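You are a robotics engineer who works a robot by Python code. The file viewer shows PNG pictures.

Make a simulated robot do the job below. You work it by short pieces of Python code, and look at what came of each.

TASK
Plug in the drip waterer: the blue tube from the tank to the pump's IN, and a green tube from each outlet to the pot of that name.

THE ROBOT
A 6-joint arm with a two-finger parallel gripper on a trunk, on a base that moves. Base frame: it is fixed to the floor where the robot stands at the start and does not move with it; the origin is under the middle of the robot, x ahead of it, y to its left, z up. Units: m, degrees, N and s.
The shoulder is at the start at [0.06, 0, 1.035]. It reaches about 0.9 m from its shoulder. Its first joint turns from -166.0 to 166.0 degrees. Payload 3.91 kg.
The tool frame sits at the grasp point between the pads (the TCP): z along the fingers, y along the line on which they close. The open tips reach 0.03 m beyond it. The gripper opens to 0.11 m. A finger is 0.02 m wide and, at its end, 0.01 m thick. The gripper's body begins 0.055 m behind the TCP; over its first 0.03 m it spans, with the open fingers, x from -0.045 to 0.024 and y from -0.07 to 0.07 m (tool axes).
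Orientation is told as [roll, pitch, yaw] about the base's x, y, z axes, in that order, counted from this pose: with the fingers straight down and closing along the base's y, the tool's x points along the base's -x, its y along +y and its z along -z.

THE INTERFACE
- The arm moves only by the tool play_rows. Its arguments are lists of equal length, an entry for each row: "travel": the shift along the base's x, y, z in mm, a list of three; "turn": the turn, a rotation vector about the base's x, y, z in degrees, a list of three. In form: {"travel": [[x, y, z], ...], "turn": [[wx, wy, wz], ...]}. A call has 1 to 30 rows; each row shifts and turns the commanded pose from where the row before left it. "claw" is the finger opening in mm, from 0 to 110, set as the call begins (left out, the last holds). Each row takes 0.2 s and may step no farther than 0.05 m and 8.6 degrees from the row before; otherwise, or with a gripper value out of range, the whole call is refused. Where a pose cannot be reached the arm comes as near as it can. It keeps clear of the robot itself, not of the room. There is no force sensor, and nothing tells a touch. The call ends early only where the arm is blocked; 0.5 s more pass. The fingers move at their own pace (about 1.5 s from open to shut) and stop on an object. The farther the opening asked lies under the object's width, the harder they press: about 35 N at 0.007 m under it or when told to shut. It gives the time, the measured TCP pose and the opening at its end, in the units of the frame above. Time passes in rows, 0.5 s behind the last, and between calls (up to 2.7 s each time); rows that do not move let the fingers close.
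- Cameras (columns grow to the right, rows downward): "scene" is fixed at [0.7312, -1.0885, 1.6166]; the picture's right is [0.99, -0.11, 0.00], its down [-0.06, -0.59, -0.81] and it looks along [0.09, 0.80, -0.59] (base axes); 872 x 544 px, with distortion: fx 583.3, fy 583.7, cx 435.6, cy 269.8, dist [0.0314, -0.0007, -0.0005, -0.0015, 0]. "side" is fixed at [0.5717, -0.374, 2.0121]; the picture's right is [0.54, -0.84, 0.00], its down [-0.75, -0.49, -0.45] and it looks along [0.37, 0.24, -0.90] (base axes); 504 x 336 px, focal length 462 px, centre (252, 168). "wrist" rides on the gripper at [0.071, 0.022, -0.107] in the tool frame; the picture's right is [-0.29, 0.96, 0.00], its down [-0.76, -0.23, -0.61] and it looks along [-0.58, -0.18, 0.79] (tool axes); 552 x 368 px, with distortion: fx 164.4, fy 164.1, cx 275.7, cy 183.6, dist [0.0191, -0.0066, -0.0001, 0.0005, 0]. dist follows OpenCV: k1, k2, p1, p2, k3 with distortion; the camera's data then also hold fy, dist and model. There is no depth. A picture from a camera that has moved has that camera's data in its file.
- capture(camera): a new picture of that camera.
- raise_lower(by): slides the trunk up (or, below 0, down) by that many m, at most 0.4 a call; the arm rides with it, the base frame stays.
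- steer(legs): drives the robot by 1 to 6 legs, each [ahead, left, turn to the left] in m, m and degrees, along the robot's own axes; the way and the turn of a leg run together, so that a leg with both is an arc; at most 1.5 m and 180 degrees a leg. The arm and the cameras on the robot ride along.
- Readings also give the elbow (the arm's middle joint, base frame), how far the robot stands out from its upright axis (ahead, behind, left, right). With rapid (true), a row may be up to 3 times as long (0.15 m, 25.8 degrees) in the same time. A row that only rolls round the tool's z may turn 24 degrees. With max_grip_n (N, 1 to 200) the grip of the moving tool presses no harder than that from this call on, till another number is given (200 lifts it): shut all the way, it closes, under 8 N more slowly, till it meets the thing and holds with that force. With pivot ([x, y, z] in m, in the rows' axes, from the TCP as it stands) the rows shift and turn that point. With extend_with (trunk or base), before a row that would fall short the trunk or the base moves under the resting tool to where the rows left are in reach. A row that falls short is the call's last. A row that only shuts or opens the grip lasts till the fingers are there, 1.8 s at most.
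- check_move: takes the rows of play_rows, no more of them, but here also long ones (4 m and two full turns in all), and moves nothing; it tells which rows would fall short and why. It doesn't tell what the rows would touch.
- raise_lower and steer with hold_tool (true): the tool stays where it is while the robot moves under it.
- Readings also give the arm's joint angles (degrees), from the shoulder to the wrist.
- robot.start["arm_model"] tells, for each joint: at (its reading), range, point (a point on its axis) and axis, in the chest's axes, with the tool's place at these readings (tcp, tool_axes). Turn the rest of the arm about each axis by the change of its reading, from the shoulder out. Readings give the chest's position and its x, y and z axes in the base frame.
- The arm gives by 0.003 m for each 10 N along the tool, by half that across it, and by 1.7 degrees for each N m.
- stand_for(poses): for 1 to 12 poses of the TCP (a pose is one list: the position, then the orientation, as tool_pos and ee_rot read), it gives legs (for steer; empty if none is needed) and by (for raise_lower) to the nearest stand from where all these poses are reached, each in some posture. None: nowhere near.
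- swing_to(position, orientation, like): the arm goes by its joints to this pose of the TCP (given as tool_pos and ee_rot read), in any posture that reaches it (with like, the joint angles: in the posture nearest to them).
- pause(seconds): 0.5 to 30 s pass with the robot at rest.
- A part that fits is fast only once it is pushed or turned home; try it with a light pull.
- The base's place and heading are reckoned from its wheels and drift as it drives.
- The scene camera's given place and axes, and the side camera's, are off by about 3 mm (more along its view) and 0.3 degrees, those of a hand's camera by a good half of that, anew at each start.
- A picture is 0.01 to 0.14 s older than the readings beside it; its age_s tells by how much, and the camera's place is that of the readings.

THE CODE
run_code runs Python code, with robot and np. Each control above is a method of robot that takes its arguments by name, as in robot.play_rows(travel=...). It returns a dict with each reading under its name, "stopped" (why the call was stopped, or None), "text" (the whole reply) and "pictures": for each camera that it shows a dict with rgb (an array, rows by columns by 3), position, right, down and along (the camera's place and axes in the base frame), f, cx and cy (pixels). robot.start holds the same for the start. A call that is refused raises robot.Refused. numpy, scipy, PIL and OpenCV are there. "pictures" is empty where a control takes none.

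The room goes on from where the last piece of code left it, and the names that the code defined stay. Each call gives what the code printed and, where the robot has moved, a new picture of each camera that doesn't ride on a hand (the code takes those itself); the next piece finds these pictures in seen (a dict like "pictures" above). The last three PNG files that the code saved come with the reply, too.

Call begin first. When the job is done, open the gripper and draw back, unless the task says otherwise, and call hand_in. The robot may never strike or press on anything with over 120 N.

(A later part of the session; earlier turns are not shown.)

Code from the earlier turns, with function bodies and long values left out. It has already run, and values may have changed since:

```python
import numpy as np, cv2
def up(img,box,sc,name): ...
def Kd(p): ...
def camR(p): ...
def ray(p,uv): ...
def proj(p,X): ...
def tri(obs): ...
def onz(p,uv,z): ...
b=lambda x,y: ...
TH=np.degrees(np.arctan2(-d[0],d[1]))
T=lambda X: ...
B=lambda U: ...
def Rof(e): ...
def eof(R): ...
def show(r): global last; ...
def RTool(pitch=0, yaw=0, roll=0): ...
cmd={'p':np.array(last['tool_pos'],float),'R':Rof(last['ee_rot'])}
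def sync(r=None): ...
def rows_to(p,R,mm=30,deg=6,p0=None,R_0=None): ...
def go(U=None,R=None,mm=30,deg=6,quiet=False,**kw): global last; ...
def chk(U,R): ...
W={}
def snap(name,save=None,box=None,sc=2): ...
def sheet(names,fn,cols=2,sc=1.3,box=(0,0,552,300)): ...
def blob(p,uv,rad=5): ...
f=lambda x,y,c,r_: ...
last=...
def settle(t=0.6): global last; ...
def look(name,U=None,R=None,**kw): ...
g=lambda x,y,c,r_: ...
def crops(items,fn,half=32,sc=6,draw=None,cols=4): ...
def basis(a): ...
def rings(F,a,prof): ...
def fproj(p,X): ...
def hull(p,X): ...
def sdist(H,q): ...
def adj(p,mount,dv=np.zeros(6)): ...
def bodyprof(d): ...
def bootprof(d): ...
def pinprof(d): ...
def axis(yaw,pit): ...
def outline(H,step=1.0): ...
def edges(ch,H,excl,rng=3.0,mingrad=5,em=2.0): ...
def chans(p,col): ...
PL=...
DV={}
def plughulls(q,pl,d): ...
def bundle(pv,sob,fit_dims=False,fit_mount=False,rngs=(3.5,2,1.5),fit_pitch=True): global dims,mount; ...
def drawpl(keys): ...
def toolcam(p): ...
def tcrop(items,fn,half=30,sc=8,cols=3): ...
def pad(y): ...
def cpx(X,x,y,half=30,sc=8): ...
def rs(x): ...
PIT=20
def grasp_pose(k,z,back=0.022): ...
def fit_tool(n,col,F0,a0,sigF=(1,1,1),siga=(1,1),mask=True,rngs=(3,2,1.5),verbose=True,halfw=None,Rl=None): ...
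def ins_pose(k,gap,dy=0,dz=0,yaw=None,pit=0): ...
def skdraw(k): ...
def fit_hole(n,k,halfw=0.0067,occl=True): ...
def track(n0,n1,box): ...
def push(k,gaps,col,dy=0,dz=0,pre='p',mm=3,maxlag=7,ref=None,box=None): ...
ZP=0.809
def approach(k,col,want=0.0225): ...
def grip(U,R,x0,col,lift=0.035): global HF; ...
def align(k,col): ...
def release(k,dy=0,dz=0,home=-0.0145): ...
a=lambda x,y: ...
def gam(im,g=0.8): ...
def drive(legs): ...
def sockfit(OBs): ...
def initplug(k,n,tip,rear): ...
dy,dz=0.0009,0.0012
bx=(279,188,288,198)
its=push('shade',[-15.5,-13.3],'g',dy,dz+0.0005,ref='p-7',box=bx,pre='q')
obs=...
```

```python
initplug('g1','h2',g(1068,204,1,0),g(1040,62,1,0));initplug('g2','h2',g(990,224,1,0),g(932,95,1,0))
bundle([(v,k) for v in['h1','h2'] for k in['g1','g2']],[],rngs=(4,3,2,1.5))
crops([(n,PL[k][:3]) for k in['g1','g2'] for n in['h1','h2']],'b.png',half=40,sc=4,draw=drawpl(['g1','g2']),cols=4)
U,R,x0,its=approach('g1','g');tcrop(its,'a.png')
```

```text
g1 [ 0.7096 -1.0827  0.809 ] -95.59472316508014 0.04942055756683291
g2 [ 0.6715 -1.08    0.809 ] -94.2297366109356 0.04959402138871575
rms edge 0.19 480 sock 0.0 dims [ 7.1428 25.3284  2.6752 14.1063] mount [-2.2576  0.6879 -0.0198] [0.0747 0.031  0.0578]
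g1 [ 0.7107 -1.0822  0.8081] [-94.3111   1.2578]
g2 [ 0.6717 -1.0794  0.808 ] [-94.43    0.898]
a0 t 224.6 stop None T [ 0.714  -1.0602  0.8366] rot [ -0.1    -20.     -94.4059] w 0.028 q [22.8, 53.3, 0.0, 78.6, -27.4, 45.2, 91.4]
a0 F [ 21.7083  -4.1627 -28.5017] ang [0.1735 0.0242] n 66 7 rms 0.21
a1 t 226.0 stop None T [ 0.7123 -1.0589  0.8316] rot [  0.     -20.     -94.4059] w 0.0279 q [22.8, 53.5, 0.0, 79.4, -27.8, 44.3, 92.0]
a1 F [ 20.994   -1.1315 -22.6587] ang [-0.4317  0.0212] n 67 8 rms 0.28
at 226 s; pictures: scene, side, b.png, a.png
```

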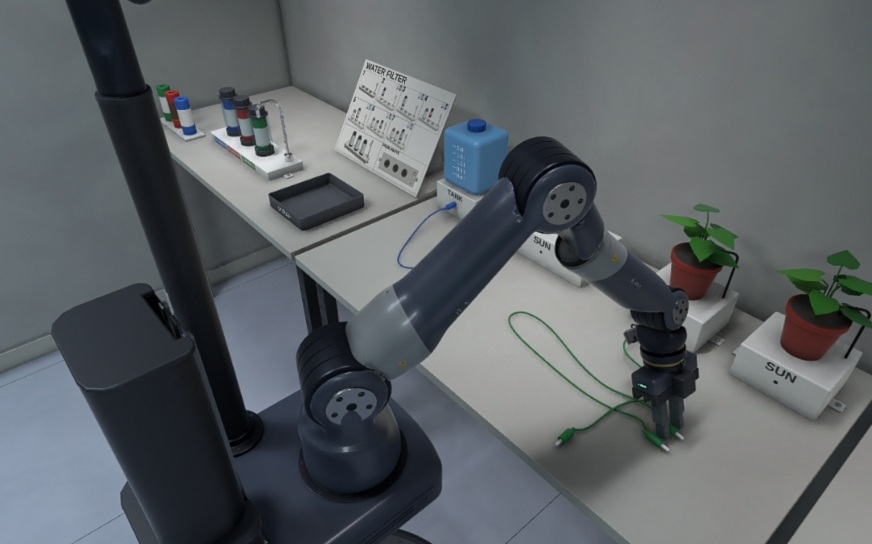

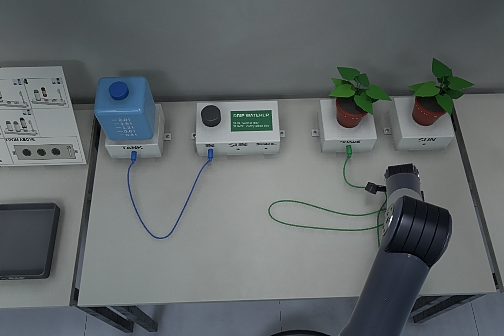

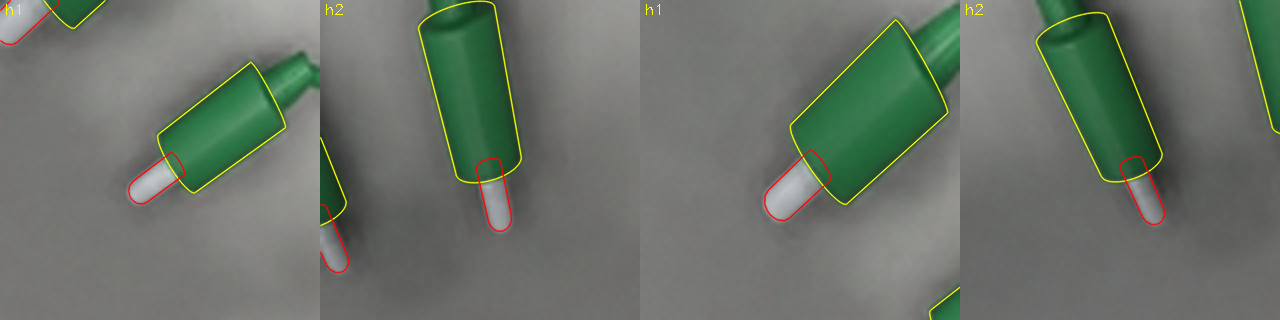

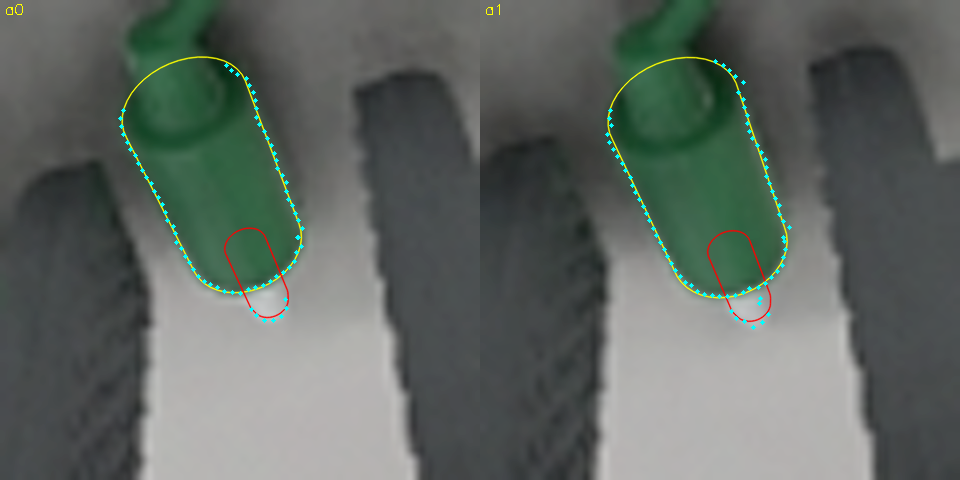

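```python
U=U-T(axis(PL['g1'][3],0))*0.001;look('a1',U,R,mm=4)
x0,it=fit_tool('a1','g',[.022,-0.0014,ZP-0.8317],[0,0],sigF=(3,3,0.3),siga=(1.5,0.3))
its=grip(U,R,x0,'g')
go([0.73,-0.97,0.96],RTool(PIT,-60),mm=15,deg=4)
go([0.75,-0.80,1.02],RTool(PIT,0),mm=15,deg=4)
snap('m1','a.png')
```

```text
a1 t 226.9 stop None T [ 0.7123 -1.0588  0.8316] rot [  0.     -20.2    -94.4059] w 0.0278 q [22.7, 53.5, 0.0, 79.5, -28.2, 44.2, 92.3]
a1 F [ 21.0423  -0.988  -22.7335] ang [-0.1781 -0.0495] n 67 8 rms 0.29
d1 t 228.3 stop None T [ 0.7117 -1.0579  0.8324] rot [  0.     -20.3    -94.3059] w 0.0132 q [22.6, 53.4, 0.0, 79.8, -28.3, 44.1, 92.5]
d1 F [ 21.9471  -1.5259 -22.7266] ang [-0.1089 -0.1138] n 35 3 rms 0.26
d2 t 230.5 stop None T [ 0.7102 -1.0589  0.8653] rot [ -0.1    -20.2    -94.3059] w 0.0132 q [22.7, 49.5, 0.0, 79.6, -26.4, 47.7, 89.8]
d2 F [ 22.0912  -1.3939 -22.7597] ang [-0.0643 -0.1935] n 35 3 rms 0.26
t 232.7 stop None T [ 0.7307 -0.9705  0.9598] rot [  0.1    -19.9    -60.0059] w 0.0132 q [14.6, 34.7, 0.0, 86.3, -19.8, 46.5, 58.3]
   err mm [ 0.6923 -0.4659 -0.2   ] deg [ 0.1336 -0.0314  0.0283]
t 236.1 stop None T [ 0.7496 -0.8009  1.0184] rot [ -0.2    -20.1     -0.0059] w 0.0133 q [0.7, 25.8, 0.0, 88.2, -0.1, 45.9, 0.2]
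   err mm [-0.4451 -0.9235 -1.6   ] deg [-0.1879 -0.1    -0.0744]
at 236 s; pictures: scene, side, a.png
```

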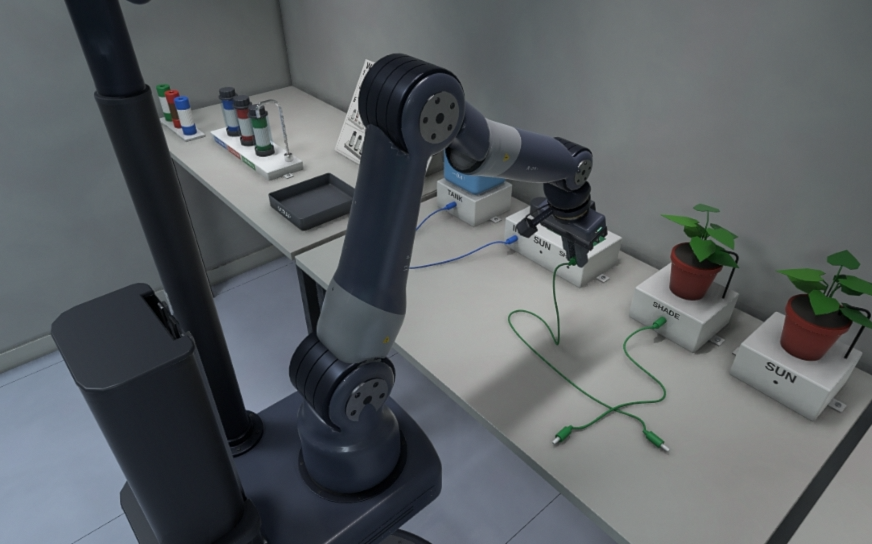

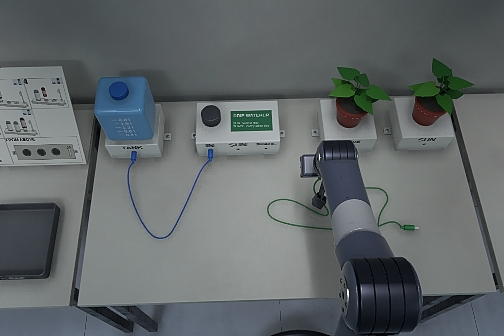

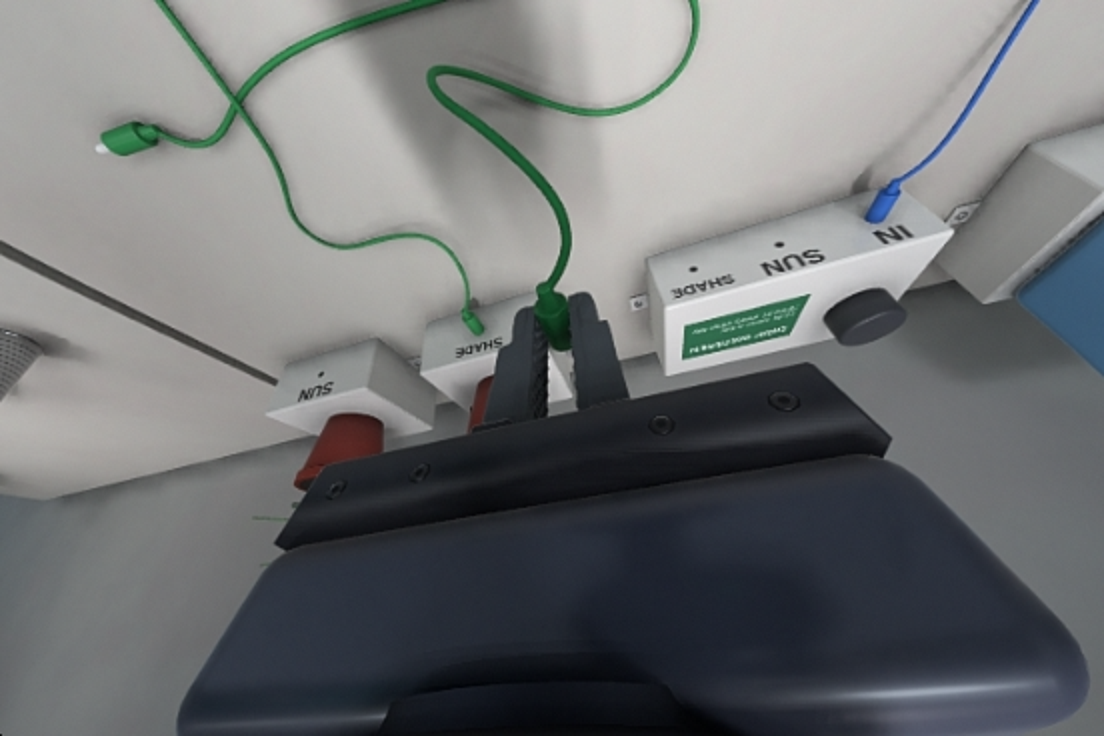

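```python
go([0.78,-0.56,1.06],RTool(PIT,0),mm=18)
go([0.79,-0.56,0.93],RTool(PIT,0),mm=15)
U,R=ins_pose('psun',0.06,0.006,0.008);go(U,R,mm=12,deg=5)
snap('m1','b.png')
dy,dz,it2=align('psun','g');tcrop(it2,'a.png',half=24,sc=10)
```

```text
t 239.8 stop None T [ 0.7808 -0.5626  1.0601] rot [ -0.1    -20.      -0.1059] w 0.0132 q [-26.8, 36.3, 0.0, 64.5, -10.4, 61.7, 31.2]
   err mm [ 0.7699 -2.5731  0.1   ] deg [-0.094   0.0001 -0.1401]
t 242.0 stop None T [ 0.7909 -0.5627  0.9298] rot [ -0.1    -20.      -0.1059] w 0.0132 q [-26.3, 46.2, 0.0, 72.0, -12.9, 44.5, 35.0]
   err mm [ 0.8644 -2.7169 -0.2   ] deg [-0.094   0.0001 -0.1401]
t 243.7 stop None T [ 0.813  -0.5967  0.872 ] rot [ -0.1    -19.9      0.2941] w 0.0132 q [-21.7, 52.5, 0.0, 72.0, -12.2, 37.5, 30.6]
   err mm [ 0.6974 -2.1505  0.8981] deg [-0.0947  0.0994 -0.21  ]
i0 t 245.8 stop None T [ 0.8487 -0.5958  0.8626] rot [  0.     -20.       0.4941] w 0.0132 q [-20.5, 57.5, 0.0, 63.5, -10.8, 40.7, 27.9]
i0 hole-tip pred [24.3106 -4.7977  0.1929] seen [24.3106 -3.9639 -0.028 ] n 5
i0 F [ 21.7339  -1.2512 -22.8458] ang [ 0.066  -0.1819] n 35 1 rms 0.26
i1 t 247.2 stop None T [ 0.8608 -0.5948  0.8642] rot [ -0.1    -19.9      0.4941] w 0.0132 q [-20.0, 59.1, 0.0, 60.2, -10.3, 42.4, 26.9]
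i1 hole-tip pred [12.2085 -5.004  -0.1606] seen [12.2085 -4.4969 -0.5091] n 10
i2 t 248.6 stop None T [ 0.8674 -0.6003  0.8626] rot [ -0.1    -19.9      0.4941] w 0.0132 q [-19.4, 59.7, 0.0, 58.9, -9.9, 42.9, 25.9]
i2 hole-tip pred [ 5.1344 -0.4437  0.2715] seen [5.1344 0.0714 0.0334] n 3
dy,dz 1.427431149142008 -0.37599827370045286
at 249 s; pictures: scene, side, b.png, a.png
```

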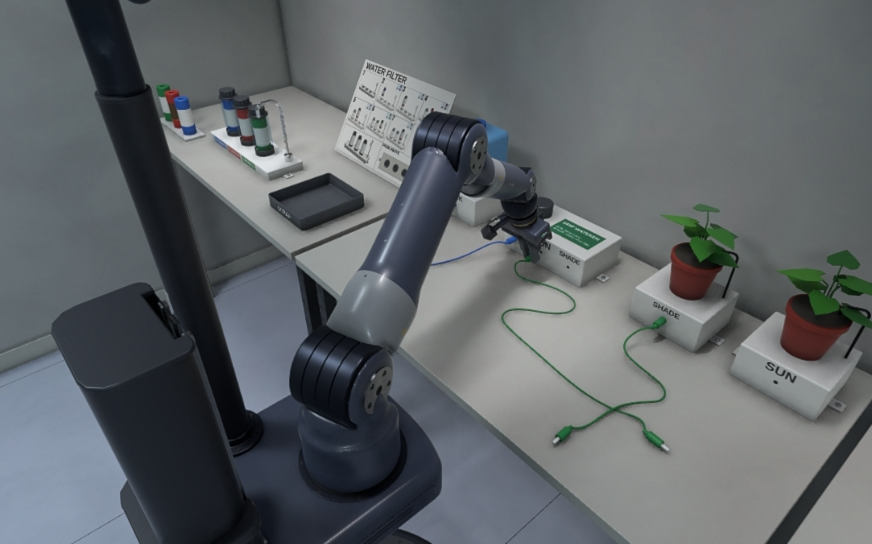

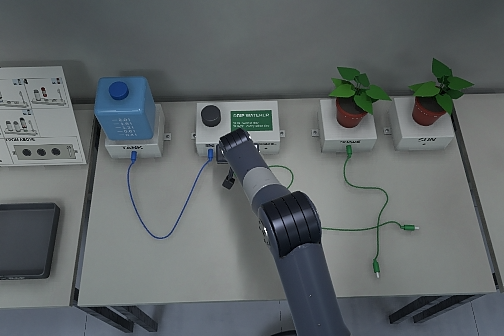

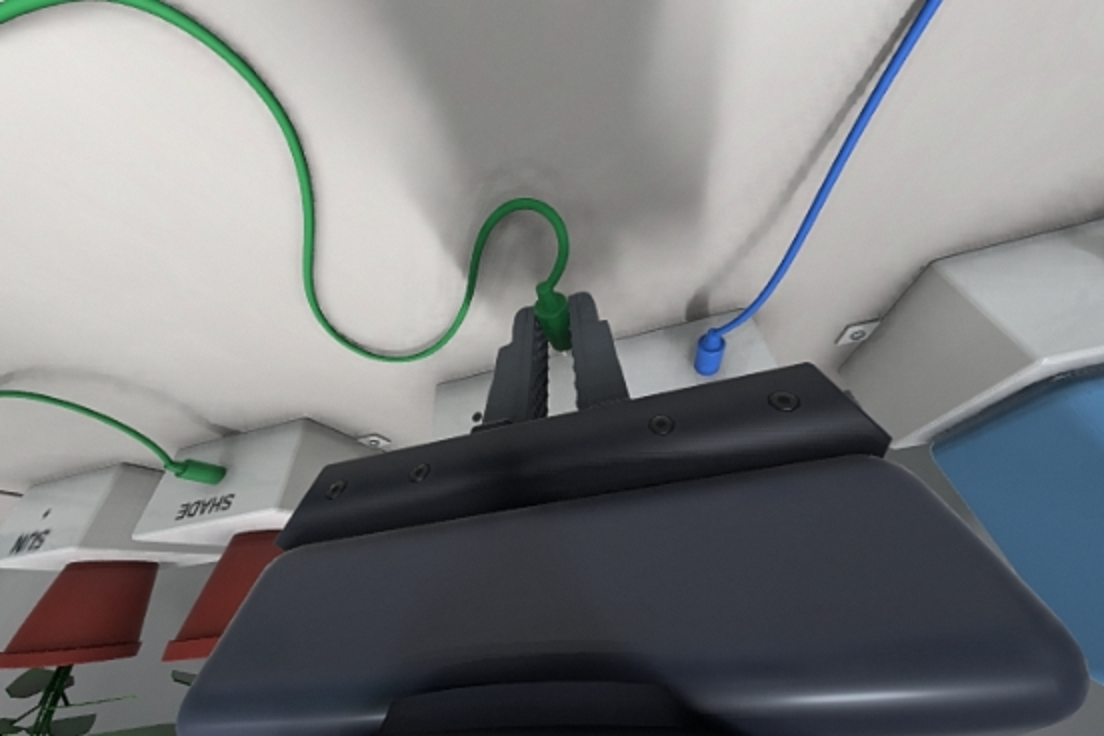

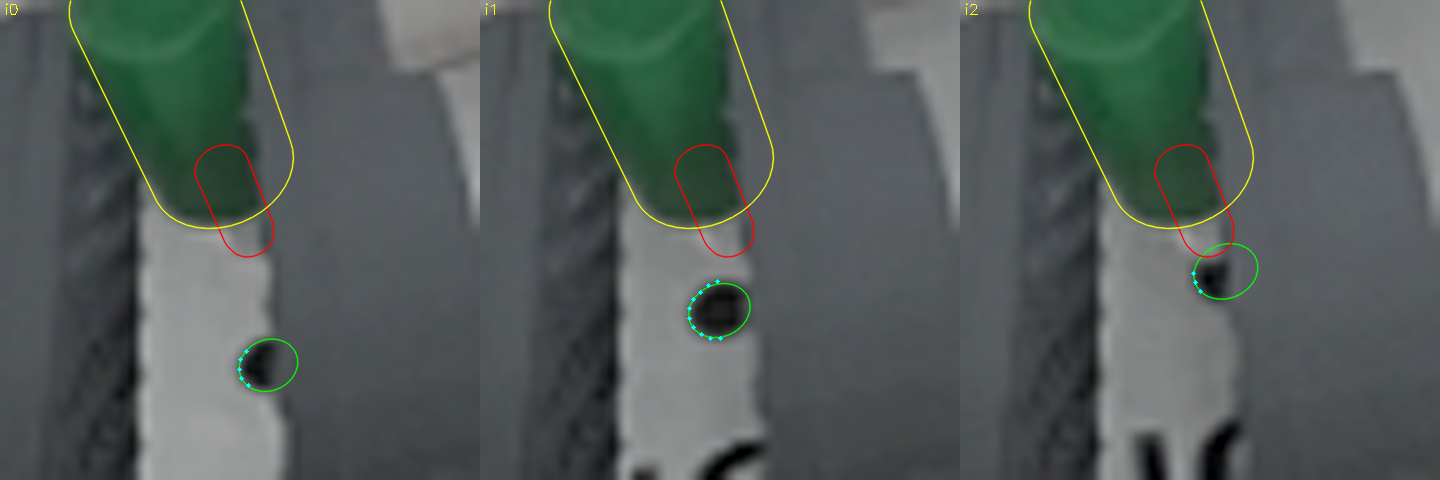

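```python
dz=0.0001
its=push('psun',[0,-4,-7],'g',dy,dz,maxlag=2.8)
if len(its)==3:
    its+=push('psun',[-12,-16,-18,-19.5,-21],'g',dy,dz,ref='p-7',box=bx,maxlag=6.5)
tcrop(its,'a.png',half=30,sc=6,cols=4)
```

```text
gap 0 lag [ 1.3 -1.9  0.6] cam [ 1.7 -2.  -0. ] rot [-0.09  0.1  -0.01] w 0.0132 q [-19.2, 60.6, 0.0, 57.2, -9.6, 43.7, 25.3] slip [-0.4  0.1 -0. ] [-0.1  0.1] 
gap -4 lag [-0.3  0.1 -0.4] cam [-0.5 -1.3  0.4] rot [-0.09 -0.    0.09] w 0.0132 q [-19.1, 60.9, 0.0, 56.4, -9.4, 44.2, 25.0] slip [-0.3  0.3 -0.1] [ 0.1 -0.6] 
gap -7 lag [-0.7 -1.6  0.5] cam [-0.7 -2.  -0.7] rot [0.   0.   0.02] w 0.0132 q [-19.0, 61.3, 0.0, 55.7, -9.2, 44.4, 24.6] slip [-0.3  0.1 -0. ] [ 0.1 -0.3] 
gap -12 lag [-2.3 -1.8  0.3] cam [-3.4 -1.3  1.4] rot [-0.19  0.4   0.06] w 0.0132 q [-18.9, 61.8, 0.0, 54.5, -8.9, 45.4, 24.3] slip [-0.   0.2  0. ] [ 0.1 -0. ] [-0.61 -0.98]
gap -16 lag [-3.4 -0.4  1.1] cam [-3.8 -1.3  1.9] rot [-0.1   0.5   0.09] w 0.0132 q [-18.8, 62.2, 0.0, 53.5, -8.7, 46.1, 24.0] slip [-0.2  0.2 -0. ] [ 0.1 -0.2] [-1.44 -2.57]
gap -18 lag [-4.1 -0.8  0.8] cam [-3.6 -1.4  1.4] rot [-0.1   0.4  -0.01] w 0.0132 q [-18.7, 62.6, 0.0, 52.9, -8.7, 46.3, 23.9] slip [-0.4  0.1 -0. ] [ 0.  -0.2] [-2.2  -3.59]
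gap -19.5 lag [-5.6 -0.9  0.9] cam [-4.1 -1.2  1.7] rot [-0.2   0.8   0.06] w 0.0132 q [-18.7, 62.8, 0.0, 52.4, -8.6, 46.8, 23.8] slip [-0.4  0.2 -0.1] [ 0.1 -0.3] [-2.28 -3.68]
gap -21 lag [-7.  -1.   0.9] cam [-5.5 -1.5  2. ] rot [-0.01  0.8   0.02] w 0.0132 q [-18.7, 62.8, 0.0, 52.3, -8.4, 46.9, 23.6] slip [-0.1  0.1 -0. ] [-0.  -0.1] [-2.21 -3.7 ]
halt
at 257 s; pictures: scene, side, a.png
```

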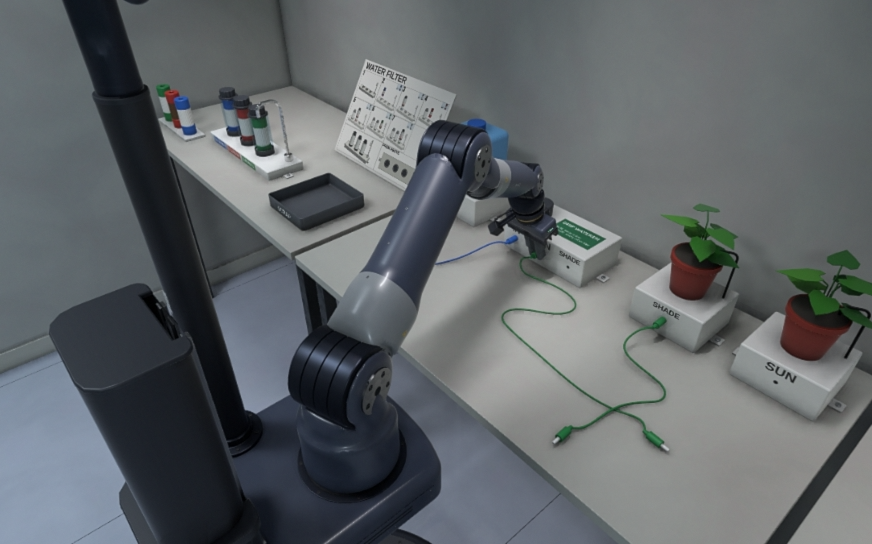

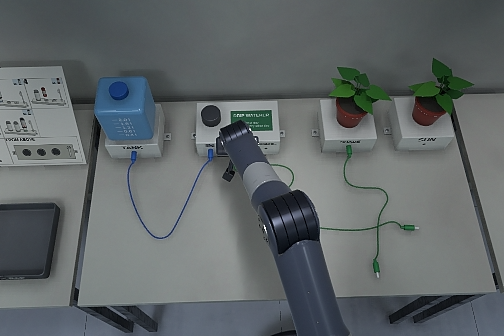

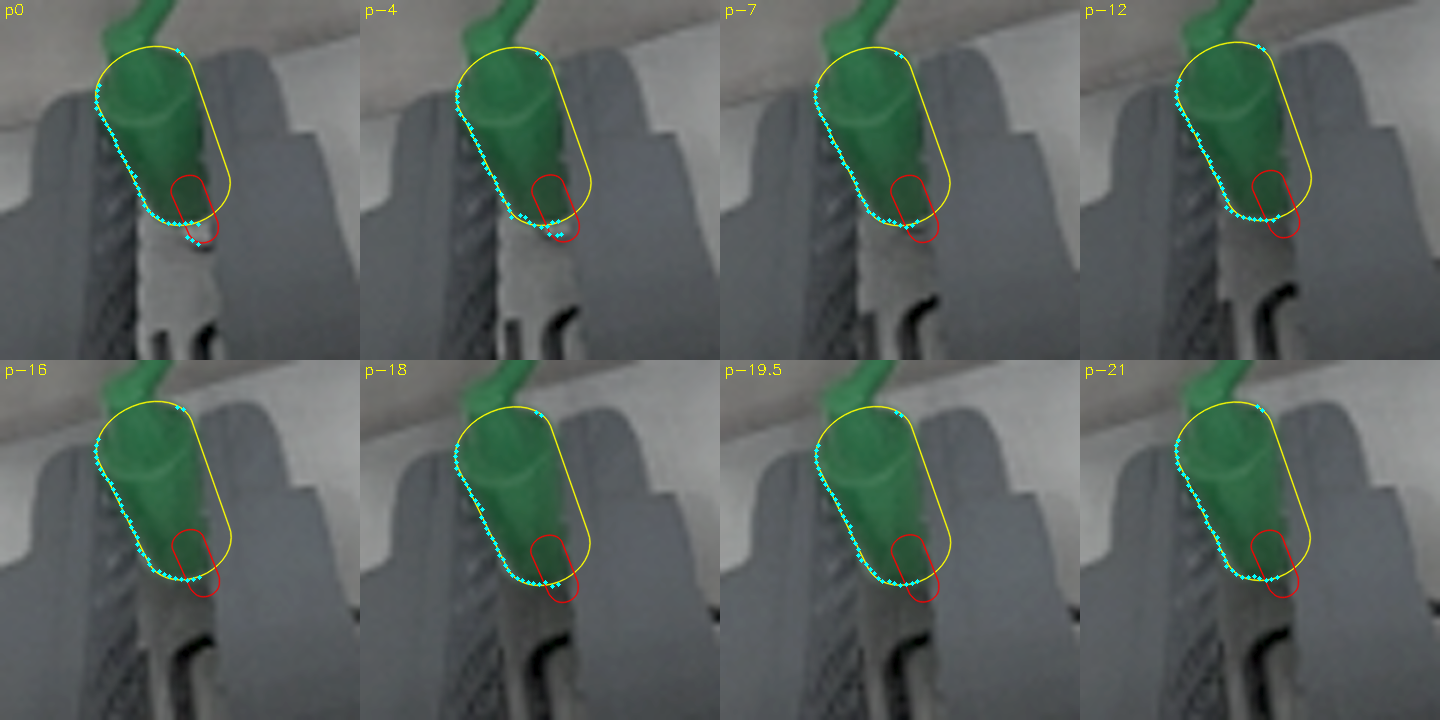

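```python
its=push('psun',[-14.5,-12.5],'g',dy-0.0005,dz+0.0005,ref='p-7',box=bx,pre='q')
release('psun',dy-0.0005,dz,home=-0.0142)
look('c5',[0.81,-0.63,0.91],RTool(22,0),claw=100)
go([0.62,-0.69,0.95],RTool(18,0))
drive([[0.0,-0.285,0]])
look('y1',[0.57,-0.93,0.89],RTool(15,90),claw=28)
look('y2',[0.53,-0.965,0.88],RTool(18,174))
sheet(['c5','y1','y2'],'a.png',sc=2,box=(100,0,460,260))
```

```text
gap -14.5 lag [-0.7 -0.4  0.2] cam [-0.8 -0.4  1. ] rot [-0.    0.3   0.12] w 0.0132 q [-18.7, 62.3, 0.0, 53.3, -8.7, 45.9, 23.9] slip [-0.5  0.1 -0. ] [ 0.1 -0.3] [-2.15 -3.61]
gap -12.5 lag [ 1.2 -0.5  0.1] cam [ 1.  -0.6  0.5] rot [0.09 0.   0.16] w 0.0132 q [-18.7, 62.0, 0.0, 53.9, -8.8, 45.3, 24.1] slip [-0.3  0.2 -0. ] [ 0.  -0.2] [-2.07 -3.53]
t 261.5 stop None T [ 0.8869 -0.6016  0.8647] rot [  0.     -19.7      0.5941] w 0.0302 q [-18.5, 62.2, 0.0, 53.3, -8.6, 46.0, 23.6]
t 263.4 stop None T [ 0.8658 -0.6014  0.9066] rot [  0.     -19.7      0.7941] w 0.0302 q [-19.3, 55.7, 0.0, 58.3, -8.7, 47.6, 24.2]
   err mm [-0.294  -2.2242  0.1119] deg [-0.0033  0.3     0.3241]
c5 t 265.1 stop None T [ 0.8086 -0.6321  0.9109] rot [  0.2    -21.7     -0.3059] w 0.0995 q [-18.5, 46.2, 0.0, 76.5, -11.7, 37.2, 27.6]
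t 267.3 stop None T [ 0.6204 -0.6907  0.9509] rot [  0.     -18.      -0.2059] w 0.0995 q [-19.0, 19.0, 0.0, 112.0, -11.3, 32.4, 28.6]
   err mm [ 0.3967 -0.6573  0.9   ] deg [-0.      0.     -0.2059]
t 270.3 stop None T [ 0.6257 -0.9745  0.9507] rot [  0.     -18.1     -0.0059] w 0.0995 q [-19.0, 19.0, 0.0, 112.0, -11.3, 32.4, 28.6]
base [ 0.1942 -1.0844  0.    ] 0.7941448131124318 [0.455, 0.296, 0.296, 0.296]
y1 t 274.5 stop None T [ 0.5698 -0.931   0.8908] rot [  0.     -15.      89.6941] w 0.028 q [-17.0, 27.9, 0.0, 113.8, 24.8, 35.9, -91.6]
y2 t 278.5 stop None T [ 0.5293 -0.9659  0.88  ] rot [   0.5     -18.     -186.1059] w 0.028 q [-18.0, 32.6, 0.0, 109.3, 8.6, 54.9, -161.1]
at 279 s; pictures: scene, side, a.png
```

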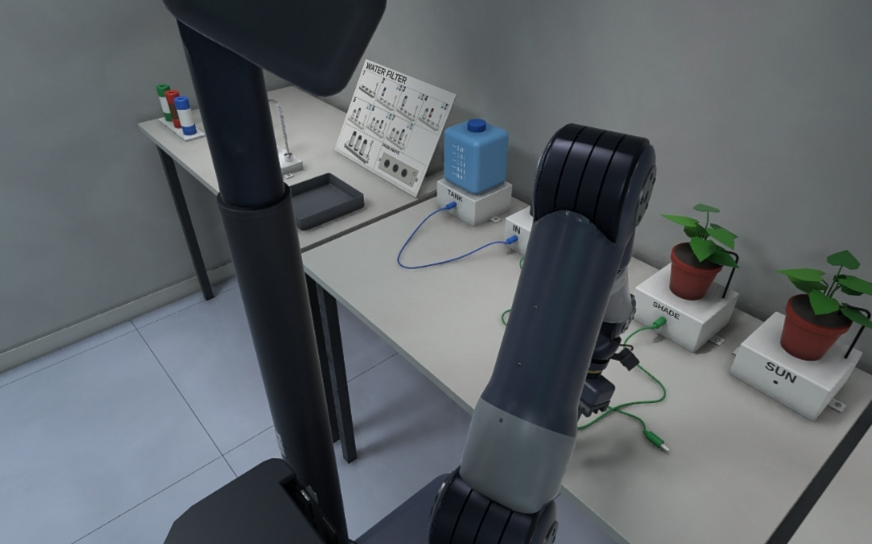

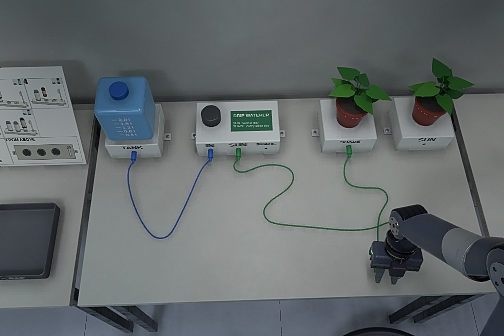

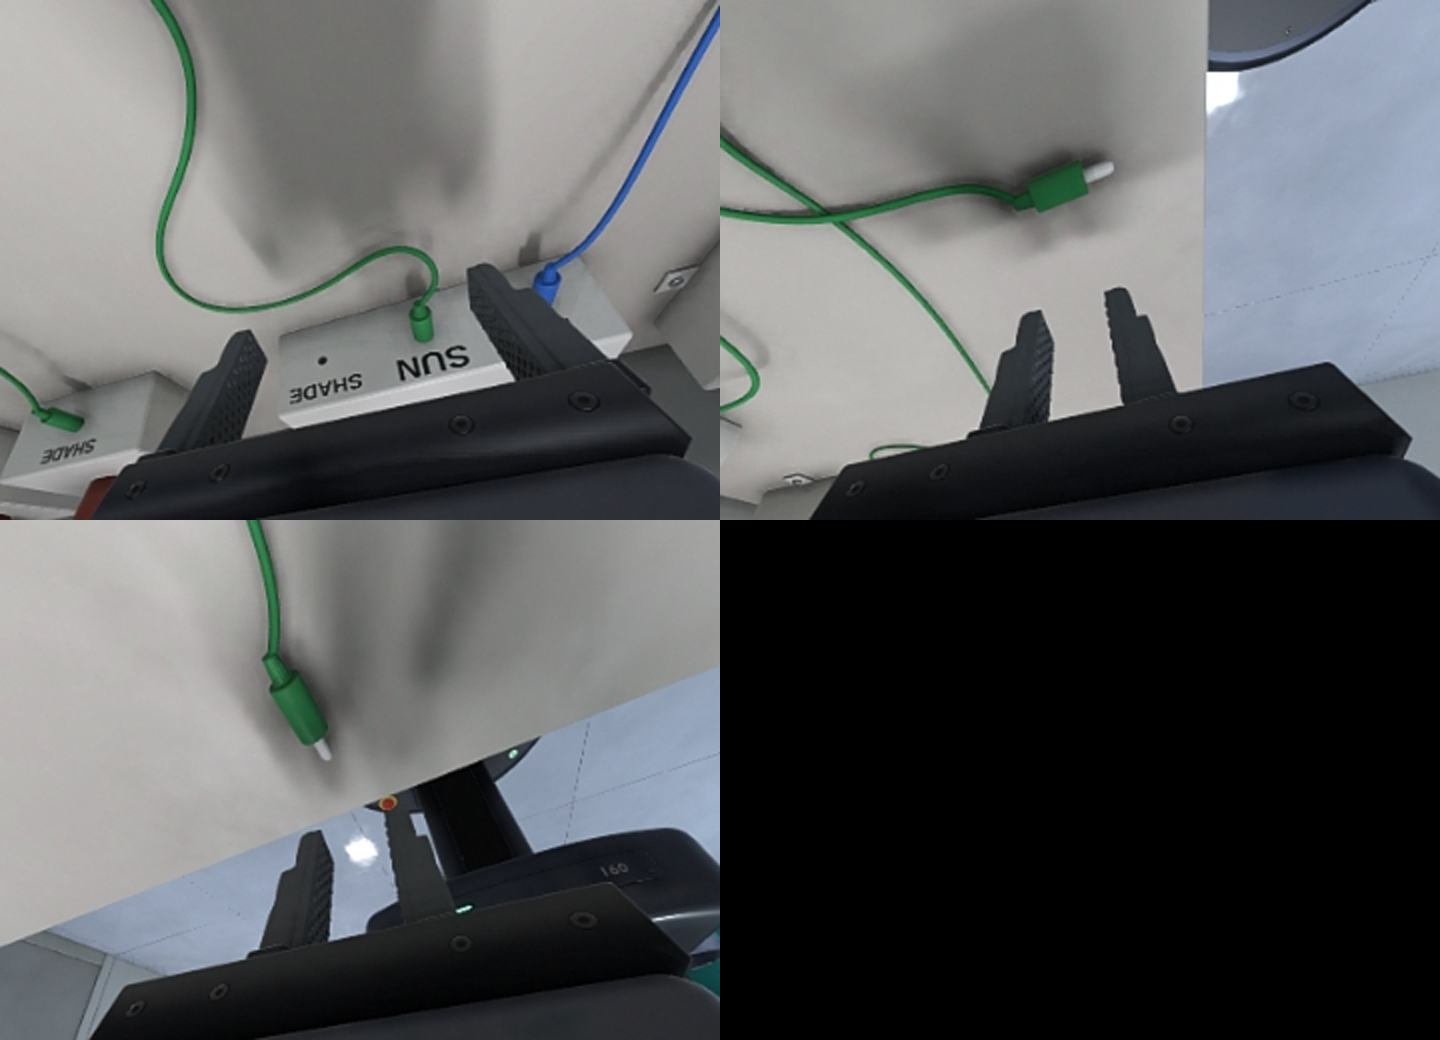

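```python
DV.clear()
initplug('s2','y1',g(1114,166,1,0),g(1016,204,1,0))
bundle([(v,'s2') for v in['y1','y2']],[],rngs=(4,3,2,1.5))
U,R=grasp_pose('s2',0.831);chk(U,R)
U,R,x0,its=approach('s2','g',want=0.023);tcrop(its,'a.png')
```

```text
s2 [ 0.5494 -0.9619  0.809 ] -178.3833026191533 0.04934248056274277
rms edge 0.23 207 sock 0.0 dims [ 7.1428 25.3284  2.6752 14.1063] mount [-2.2576  0.6879 -0.0198] [0.0747 0.031  0.0578]
s2 [ 0.5498 -0.9622  0.8078] [-177.8228    0.1495]
every row is in reach
a0 t 281.1 stop None T [ 0.5716 -0.9628  0.8363] rot [   0.2     -19.8    -177.9059] w 0.028 q [-17.2, 43.8, 0.0, 100.0, 6.3, 55.5, -168.5]
a0 F [ 23.0088  -5.6955 -28.3976] ang [-0.3059  0.0598] n 66 9 rms 0.26
a1 t 282.3 stop None T [ 0.5716 -0.9601  0.8314] rot [   0.2     -19.9    -177.9059] w 0.0275 q [-17.6, 44.6, 0.0, 99.6, 6.5, 55.1, -168.3]
a1 F [ 21.3385  -2.4106 -22.56  ] ang [-0.0999  0.0412] n 67 8 rms 0.23
at 282 s; pictures: scene, side, a.png
```

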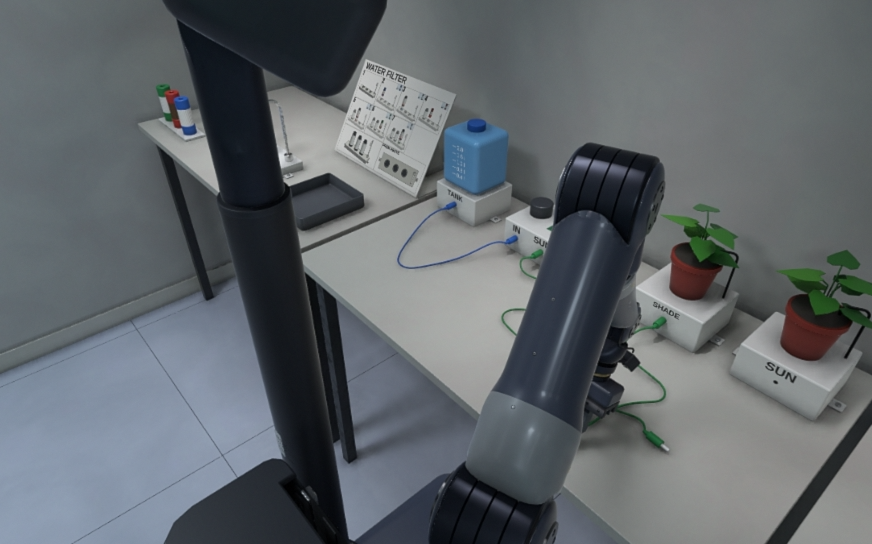

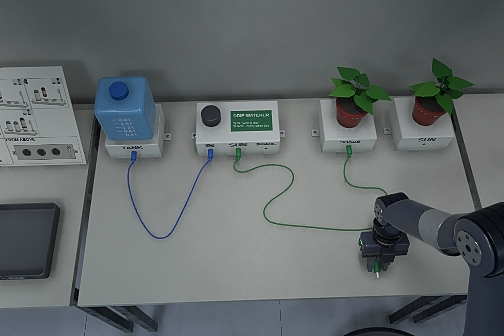

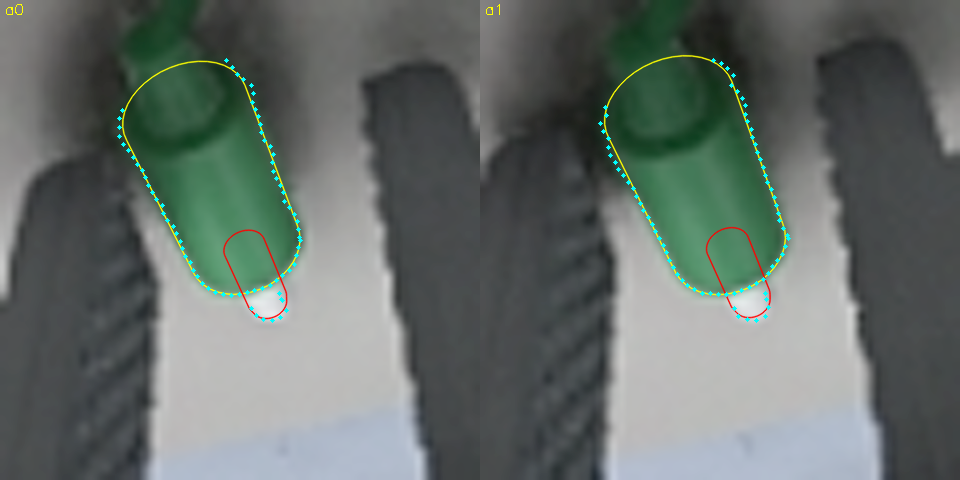

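```python
U=U-T(axis(PL['s2'][3],0))*0.0008-T(R[:,1])*0.0006;look('a1',U,R,mm=4)
x0,it=fit_tool('a1','g',[.022,-0.0014,ZP-0.8314],[0,0],sigF=(3,3,0.3),siga=(1.5,0.3))
its=grip(U,R,x0,'g')
go([0.62,-0.88,0.885],RTool(PIT,135),mm=15,deg=5)
go([0.70,-0.80,0.89],RTool(PIT,90),mm=15,deg=5)
r=robot.steer(legs=[[0,0.22,0]],hold_tool=True);show(r);r=settle(1.0);show(r);sync(r);print('base',T(np.r_[r['robot x, y, heading'][:2],0]),r['robot x, y, heading'][2]-TH)
go([0.77,-0.73,0.885],RTool(PIT,45),mm=15,deg=5)
look('m1',[0.80,-0.72,0.885],RTool(PIT,0),mm=15,deg=5)
look('m2',[0.815,-0.665,0.885],RTool(PIT,0),mm=15,deg=5)
sheet(['m1','m2'],'a.png')
```

```text
a1 t 283.4 stop None T [ 0.5717 -0.9596  0.8315] rot [   0.4     -20.     -177.9059] w 0.027 q [-17.7, 44.7, 0.0, 99.5, 6.4, 55.2, -168.1]
a1 F [ 21.0223  -1.9966 -22.3723] ang [-0.218   0.0224] n 67 8 rms 0.26
d1 t 284.7 stop None T [ 0.5724 -0.9582  0.8324] rot [   0.      -20.     -177.8059] w 0.0137 q [-17.7, 44.8, 0.0, 99.3, 6.8, 55.4, -168.4]
d1 F [ 21.2746  -1.1292 -22.3844] ang [ 0.1326 -0.0665] n 36 2 rms 0.23
d2 t 286.5 stop None T [ 0.5736 -0.9571  0.8642] rot [   0.2     -20.1    -177.7059] w 0.0137 q [-17.8, 40.3, 0.0, 99.0, 6.3, 60.2, -167.5]
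d2 F [ 21.4093  -1.188  -22.3993] ang [ 0.026  -0.2459] n 35 3 rms 0.23
t 289.3 stop None T [ 0.6192 -0.8804  0.8838] rot [  0.2    -19.9    134.9941] w 0.0137 q [-19.8, 41.1, 0.0, 92.0, 21.6, 57.5, -127.6]
   err mm [-0.7791 -0.3673 -1.2   ] deg [-0.2036  0.0622  0.0624]
t 291.6 stop None T [ 0.6989 -0.8002  0.8893] rot [  0.1    -20.3     89.7941] w 0.0137 q [-24.9, 46.1, 0.0, 81.0, 25.5, 46.7, -80.7]
   err mm [-1.1391 -0.174  -0.7   ] deg [ 0.3002  0.0933 -0.1714]
t 296.5 stop None T [ 0.6998 -0.805   0.8893] rot [  0.1    -19.8     89.8941] w 0.0137 q [1.4, 40.9, 0.0, 90.9, 25.6, 51.3, -107.1]
t 297.5 stop None T [ 0.6998 -0.805   0.8893] rot [  0.1    -19.8     89.8941] w 0.0137 q [1.4, 40.9, 0.0, 91.0, 25.6, 51.3, -107.1]
base [ 0.1926 -0.8714  0.    ] 1.094144813112436
t 299.7 stop None T [ 0.7689 -0.7299  0.8855] rot [  0.2    -19.8     44.9941] w 0.0137 q [-10.0, 44.6, 0.0, 84.6, 19.2, 35.7, -48.3]
   err mm [-1.0988  0.1149  0.5   ] deg [-0.0084  0.2744  0.0622]
m1 t 302.6 stop None T [ 0.7988 -0.719   0.8856] rot [ -0.5    -19.9      0.4941] w 0.0137 q [-16.8, 47.4, 0.0, 79.3, -10.8, 34.7, 25.2]
m2 t 304.4 stop None T [ 0.8118 -0.6632  0.8846] rot [ -0.5    -19.9      0.4941] w 0.0137 q [-21.9, 51.4, 0.0, 71.5, -12.4, 39.3, 30.8]
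at 304 s; pictures: scene, side, a.png
```

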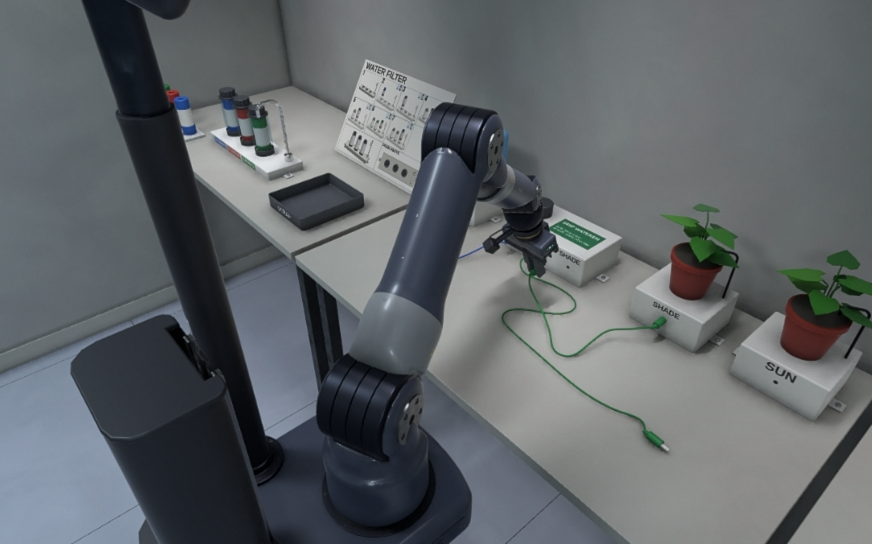

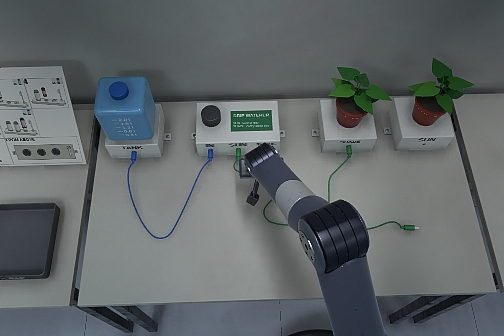

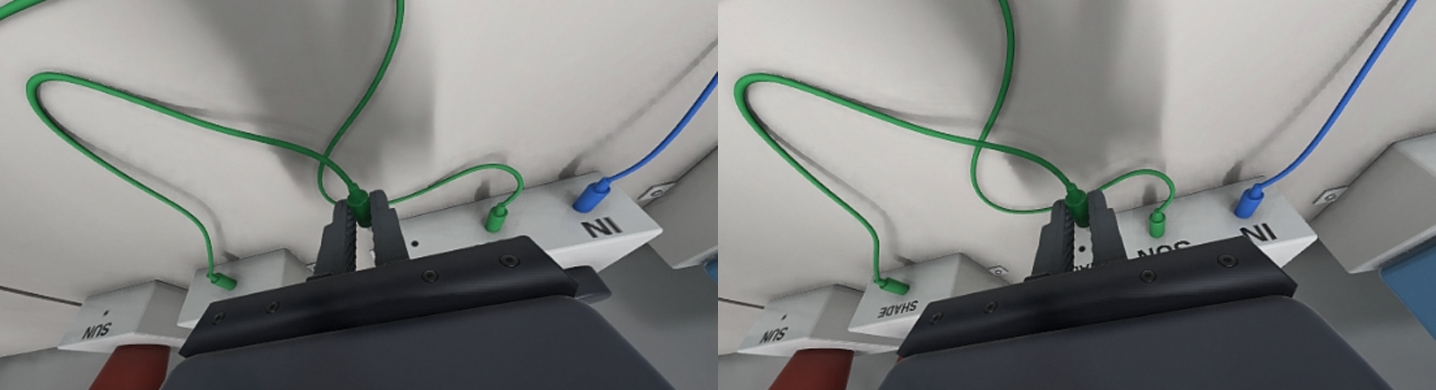

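```python
sync(last);cmd['p']=cmd['p']+B([0.0008,0,0])
sockfit([('m1','pshade',blob(W['m1'],f(414,243,0,0),5)),('m2','pshade',blob(W['m2'],f(1082,249,1,0),4)),('m1','sun',blob(W['m1'],f(106,313,0,0),4)),('m2','sun',blob(W['m2'],f(783,316,1,0),4))])
U,R=ins_pose('pshade',0.05,0.0065,0.008);go(U,R,mm=10,deg=5)
dy,dz,it2=align('pshade','g');tcrop(it2,'a.png',half=24,sc=10)
```

```text
pshade [ 0.9077 -0.6846  0.8403] moved [-2.656  -2.6501  0.0012] [-0.   0.5  0.  -0.5  0. ]
sun [ 0.912  -1.1401  0.8403] moved [-4.3321  3.2705 -0.0156] [-0.3  0.1  0.3 -0.3  0. ]
t 305.5 stop None T [ 0.8239 -0.6778  0.8701] rot [  0.3    -19.8      0.1941] w 0.0137 q [-19.8, 53.3, 0.0, 70.8, -10.7, 37.6, 27.9]
   err mm [ 1.7639 -0.1713 -0.6016] deg [ 0.2809  0.2016 -0.1737]
i0 t 307.1 stop None T [ 0.8471 -0.6789  0.8637] rot [  0.3    -19.8      0.1941] w 0.0137 q [-19.0, 56.9, 0.0, 65.0, -9.8, 39.7, 26.1]
i0 hole-tip pred [24.8267 -5.4278 -0.5196] seen [24.8267 -4.9367  1.5026] n 5
i0 F [ 20.7441  -0.9848 -22.5012] ang [ 0.2764 -0.2196] n 33 1 rms 0.37
i1 t 308.7 stop None T [ 0.8615 -0.679   0.8652] rot [  0.3    -19.8      0.1941] w 0.0137 q [-18.4, 58.4, 0.0, 61.5, -9.2, 41.6, 24.9]
i1 hole-tip pred [11.2185 -4.1398 -1.0946] seen [11.2185 -3.8926 -0.3245] n 10
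i2 t 310.2 stop None T [ 0.8676 -0.6831  0.8646] rot [  0.3    -19.8      0.1941] w 0.0137 q [-17.8, 59.0, 0.0, 60.1, -8.8, 42.2, 24.0]
i2 hole-tip pred [ 5.353  -0.4975 -1.1884] seen [ 5.353  -0.2985 -1.0989] n 3
dy,dz 1.169482523482355 0.8247089915180353
at 310 s; pictures: scene, side, a.png
```

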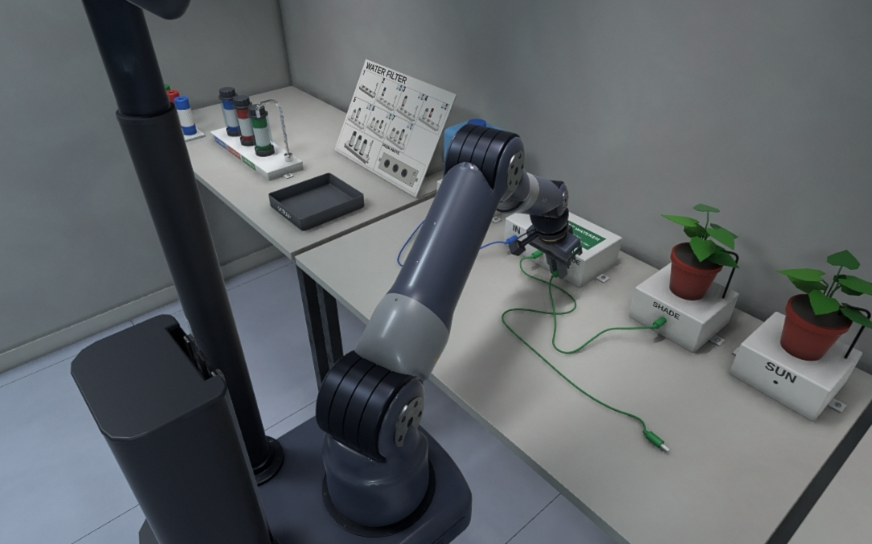

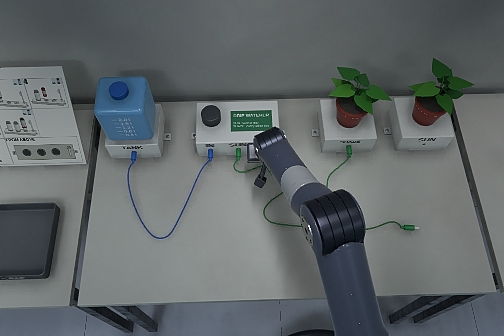

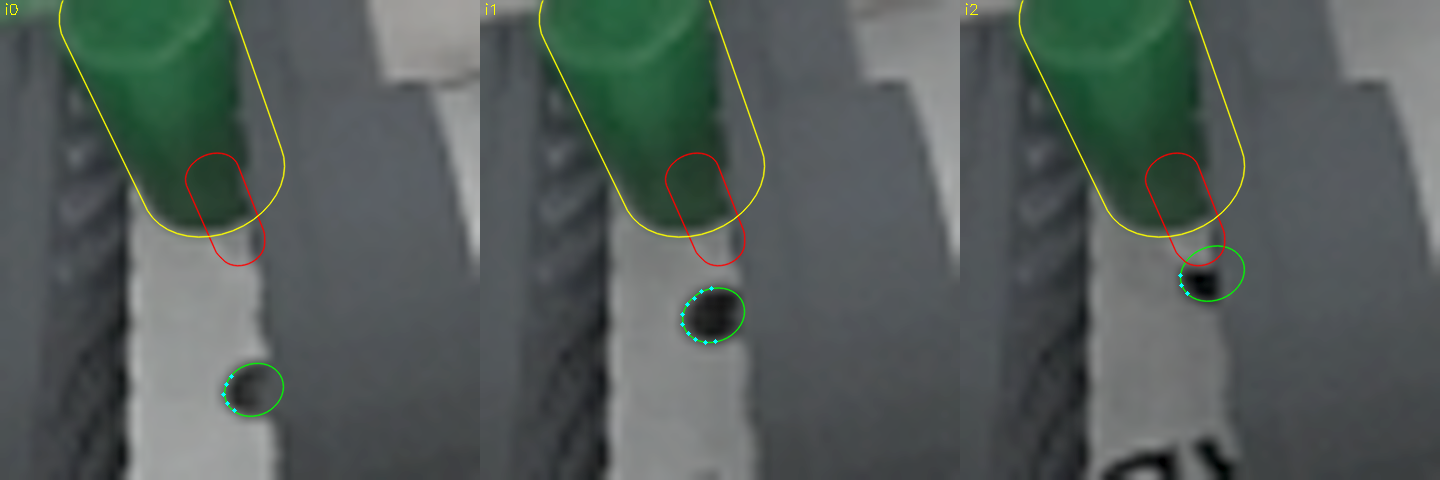

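```python
dy,dz=0.001,0.0
its=push('pshade',[0,-4,-7],'g',dy,dz,maxlag=2.8)
if len(its)==3:
    its+=push('pshade',[-12,-16,-18,-19.5,-21],'g',dy,dz,ref='p-7',box=bx,maxlag=6)
tcrop(its,'a.png',half=30,sc=6,cols=4)
```

```text
gap 0 lag [ 0.8 -1.3 -0.4] cam [ 0.3 -0.6  0.6] rot [ 0.28  0.2  -0.17] w 0.0137 q [-17.6, 59.8, 0.0, 58.7, -8.6, 42.7, 23.6] slip [-0.2  0.1 -0.1] [ 0.1 -0.3] 
gap -4 lag [1.2 0.3 1.6] cam [ 1.  -1.7  2. ] rot [ 0.38  0.1  -0.04] w 0.0137 q [-17.5, 60.2, 0.0, 57.8, -8.3, 43.2, 23.2] slip [-0.4  0.2 -0.1] [ 0.1 -0.6] 
gap -7 lag [-1.   0.8  1.4] cam [-0.1  0.2  2.2] rot [ 0.37  0.3  -0.04] w 0.0137 q [-17.5, 60.5, 0.0, 57.1, -8.2, 43.7, 23.0] slip [-0.5  0.2 -0. ] [ 0.3 -0.7] 
gap -12 lag [-1.5 -0.3  2.2] cam [-2.8 -0.9  1.8] rot [ 0.37  0.4  -0.04] w 0.0137 q [-17.3, 61.1, 0.0, 55.8, -8.0, 44.5, 22.7] slip [-0.2  0.1 -0. ] [ 0.1 -0.3] [-1.14 -2.05]
gap -16 lag [-4.1  0.9  1.2] cam [-4.1 -1.4  2.6] rot [0.28 0.7  0.03] w 0.0137 q [-17.2, 61.6, 0.0, 54.8, -7.7, 45.3, 22.3] slip [-0.3  0.1 -0. ] [ 0.1 -0.3] [-1.62 -3.09]
gap -18 lag [-2.8  0.1  2.2] cam [-2.7 -0.1  3.3] rot [0.28 0.6  0.03] w 0.0137 q [-17.2, 62.0, 0.0, 54.0, -7.6, 45.6, 22.1] slip [-0.3  0.1 -0.1] [ 0.  -0.3] [-2.46 -4.74]
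gap -19.5 lag [-4.2 -0.   2.2] cam [-4.1 -0.2  3.5] rot [0.28 0.7  0.03] w 0.0137 q [-17.1, 62.1, 0.0, 53.8, -7.6, 45.8, 22.0] slip [-0.5  0.  -0.1] [ 0.1 -0.5] [-2.52 -4.82]
gap -21 lag [-5.6  0.1  2.3] cam [-5.4 -0.4  2.9] rot [ 0.37  0.8  -0.04] w 0.0137 q [-17.1, 62.2, 0.0, 53.6, -7.5, 46.1, 22.0] slip [-0.4  0.1 -0.1] [ 0.1 -0.4] [-2.53 -4.9 ]
at 319 s; pictures: scene, side, a.png
```

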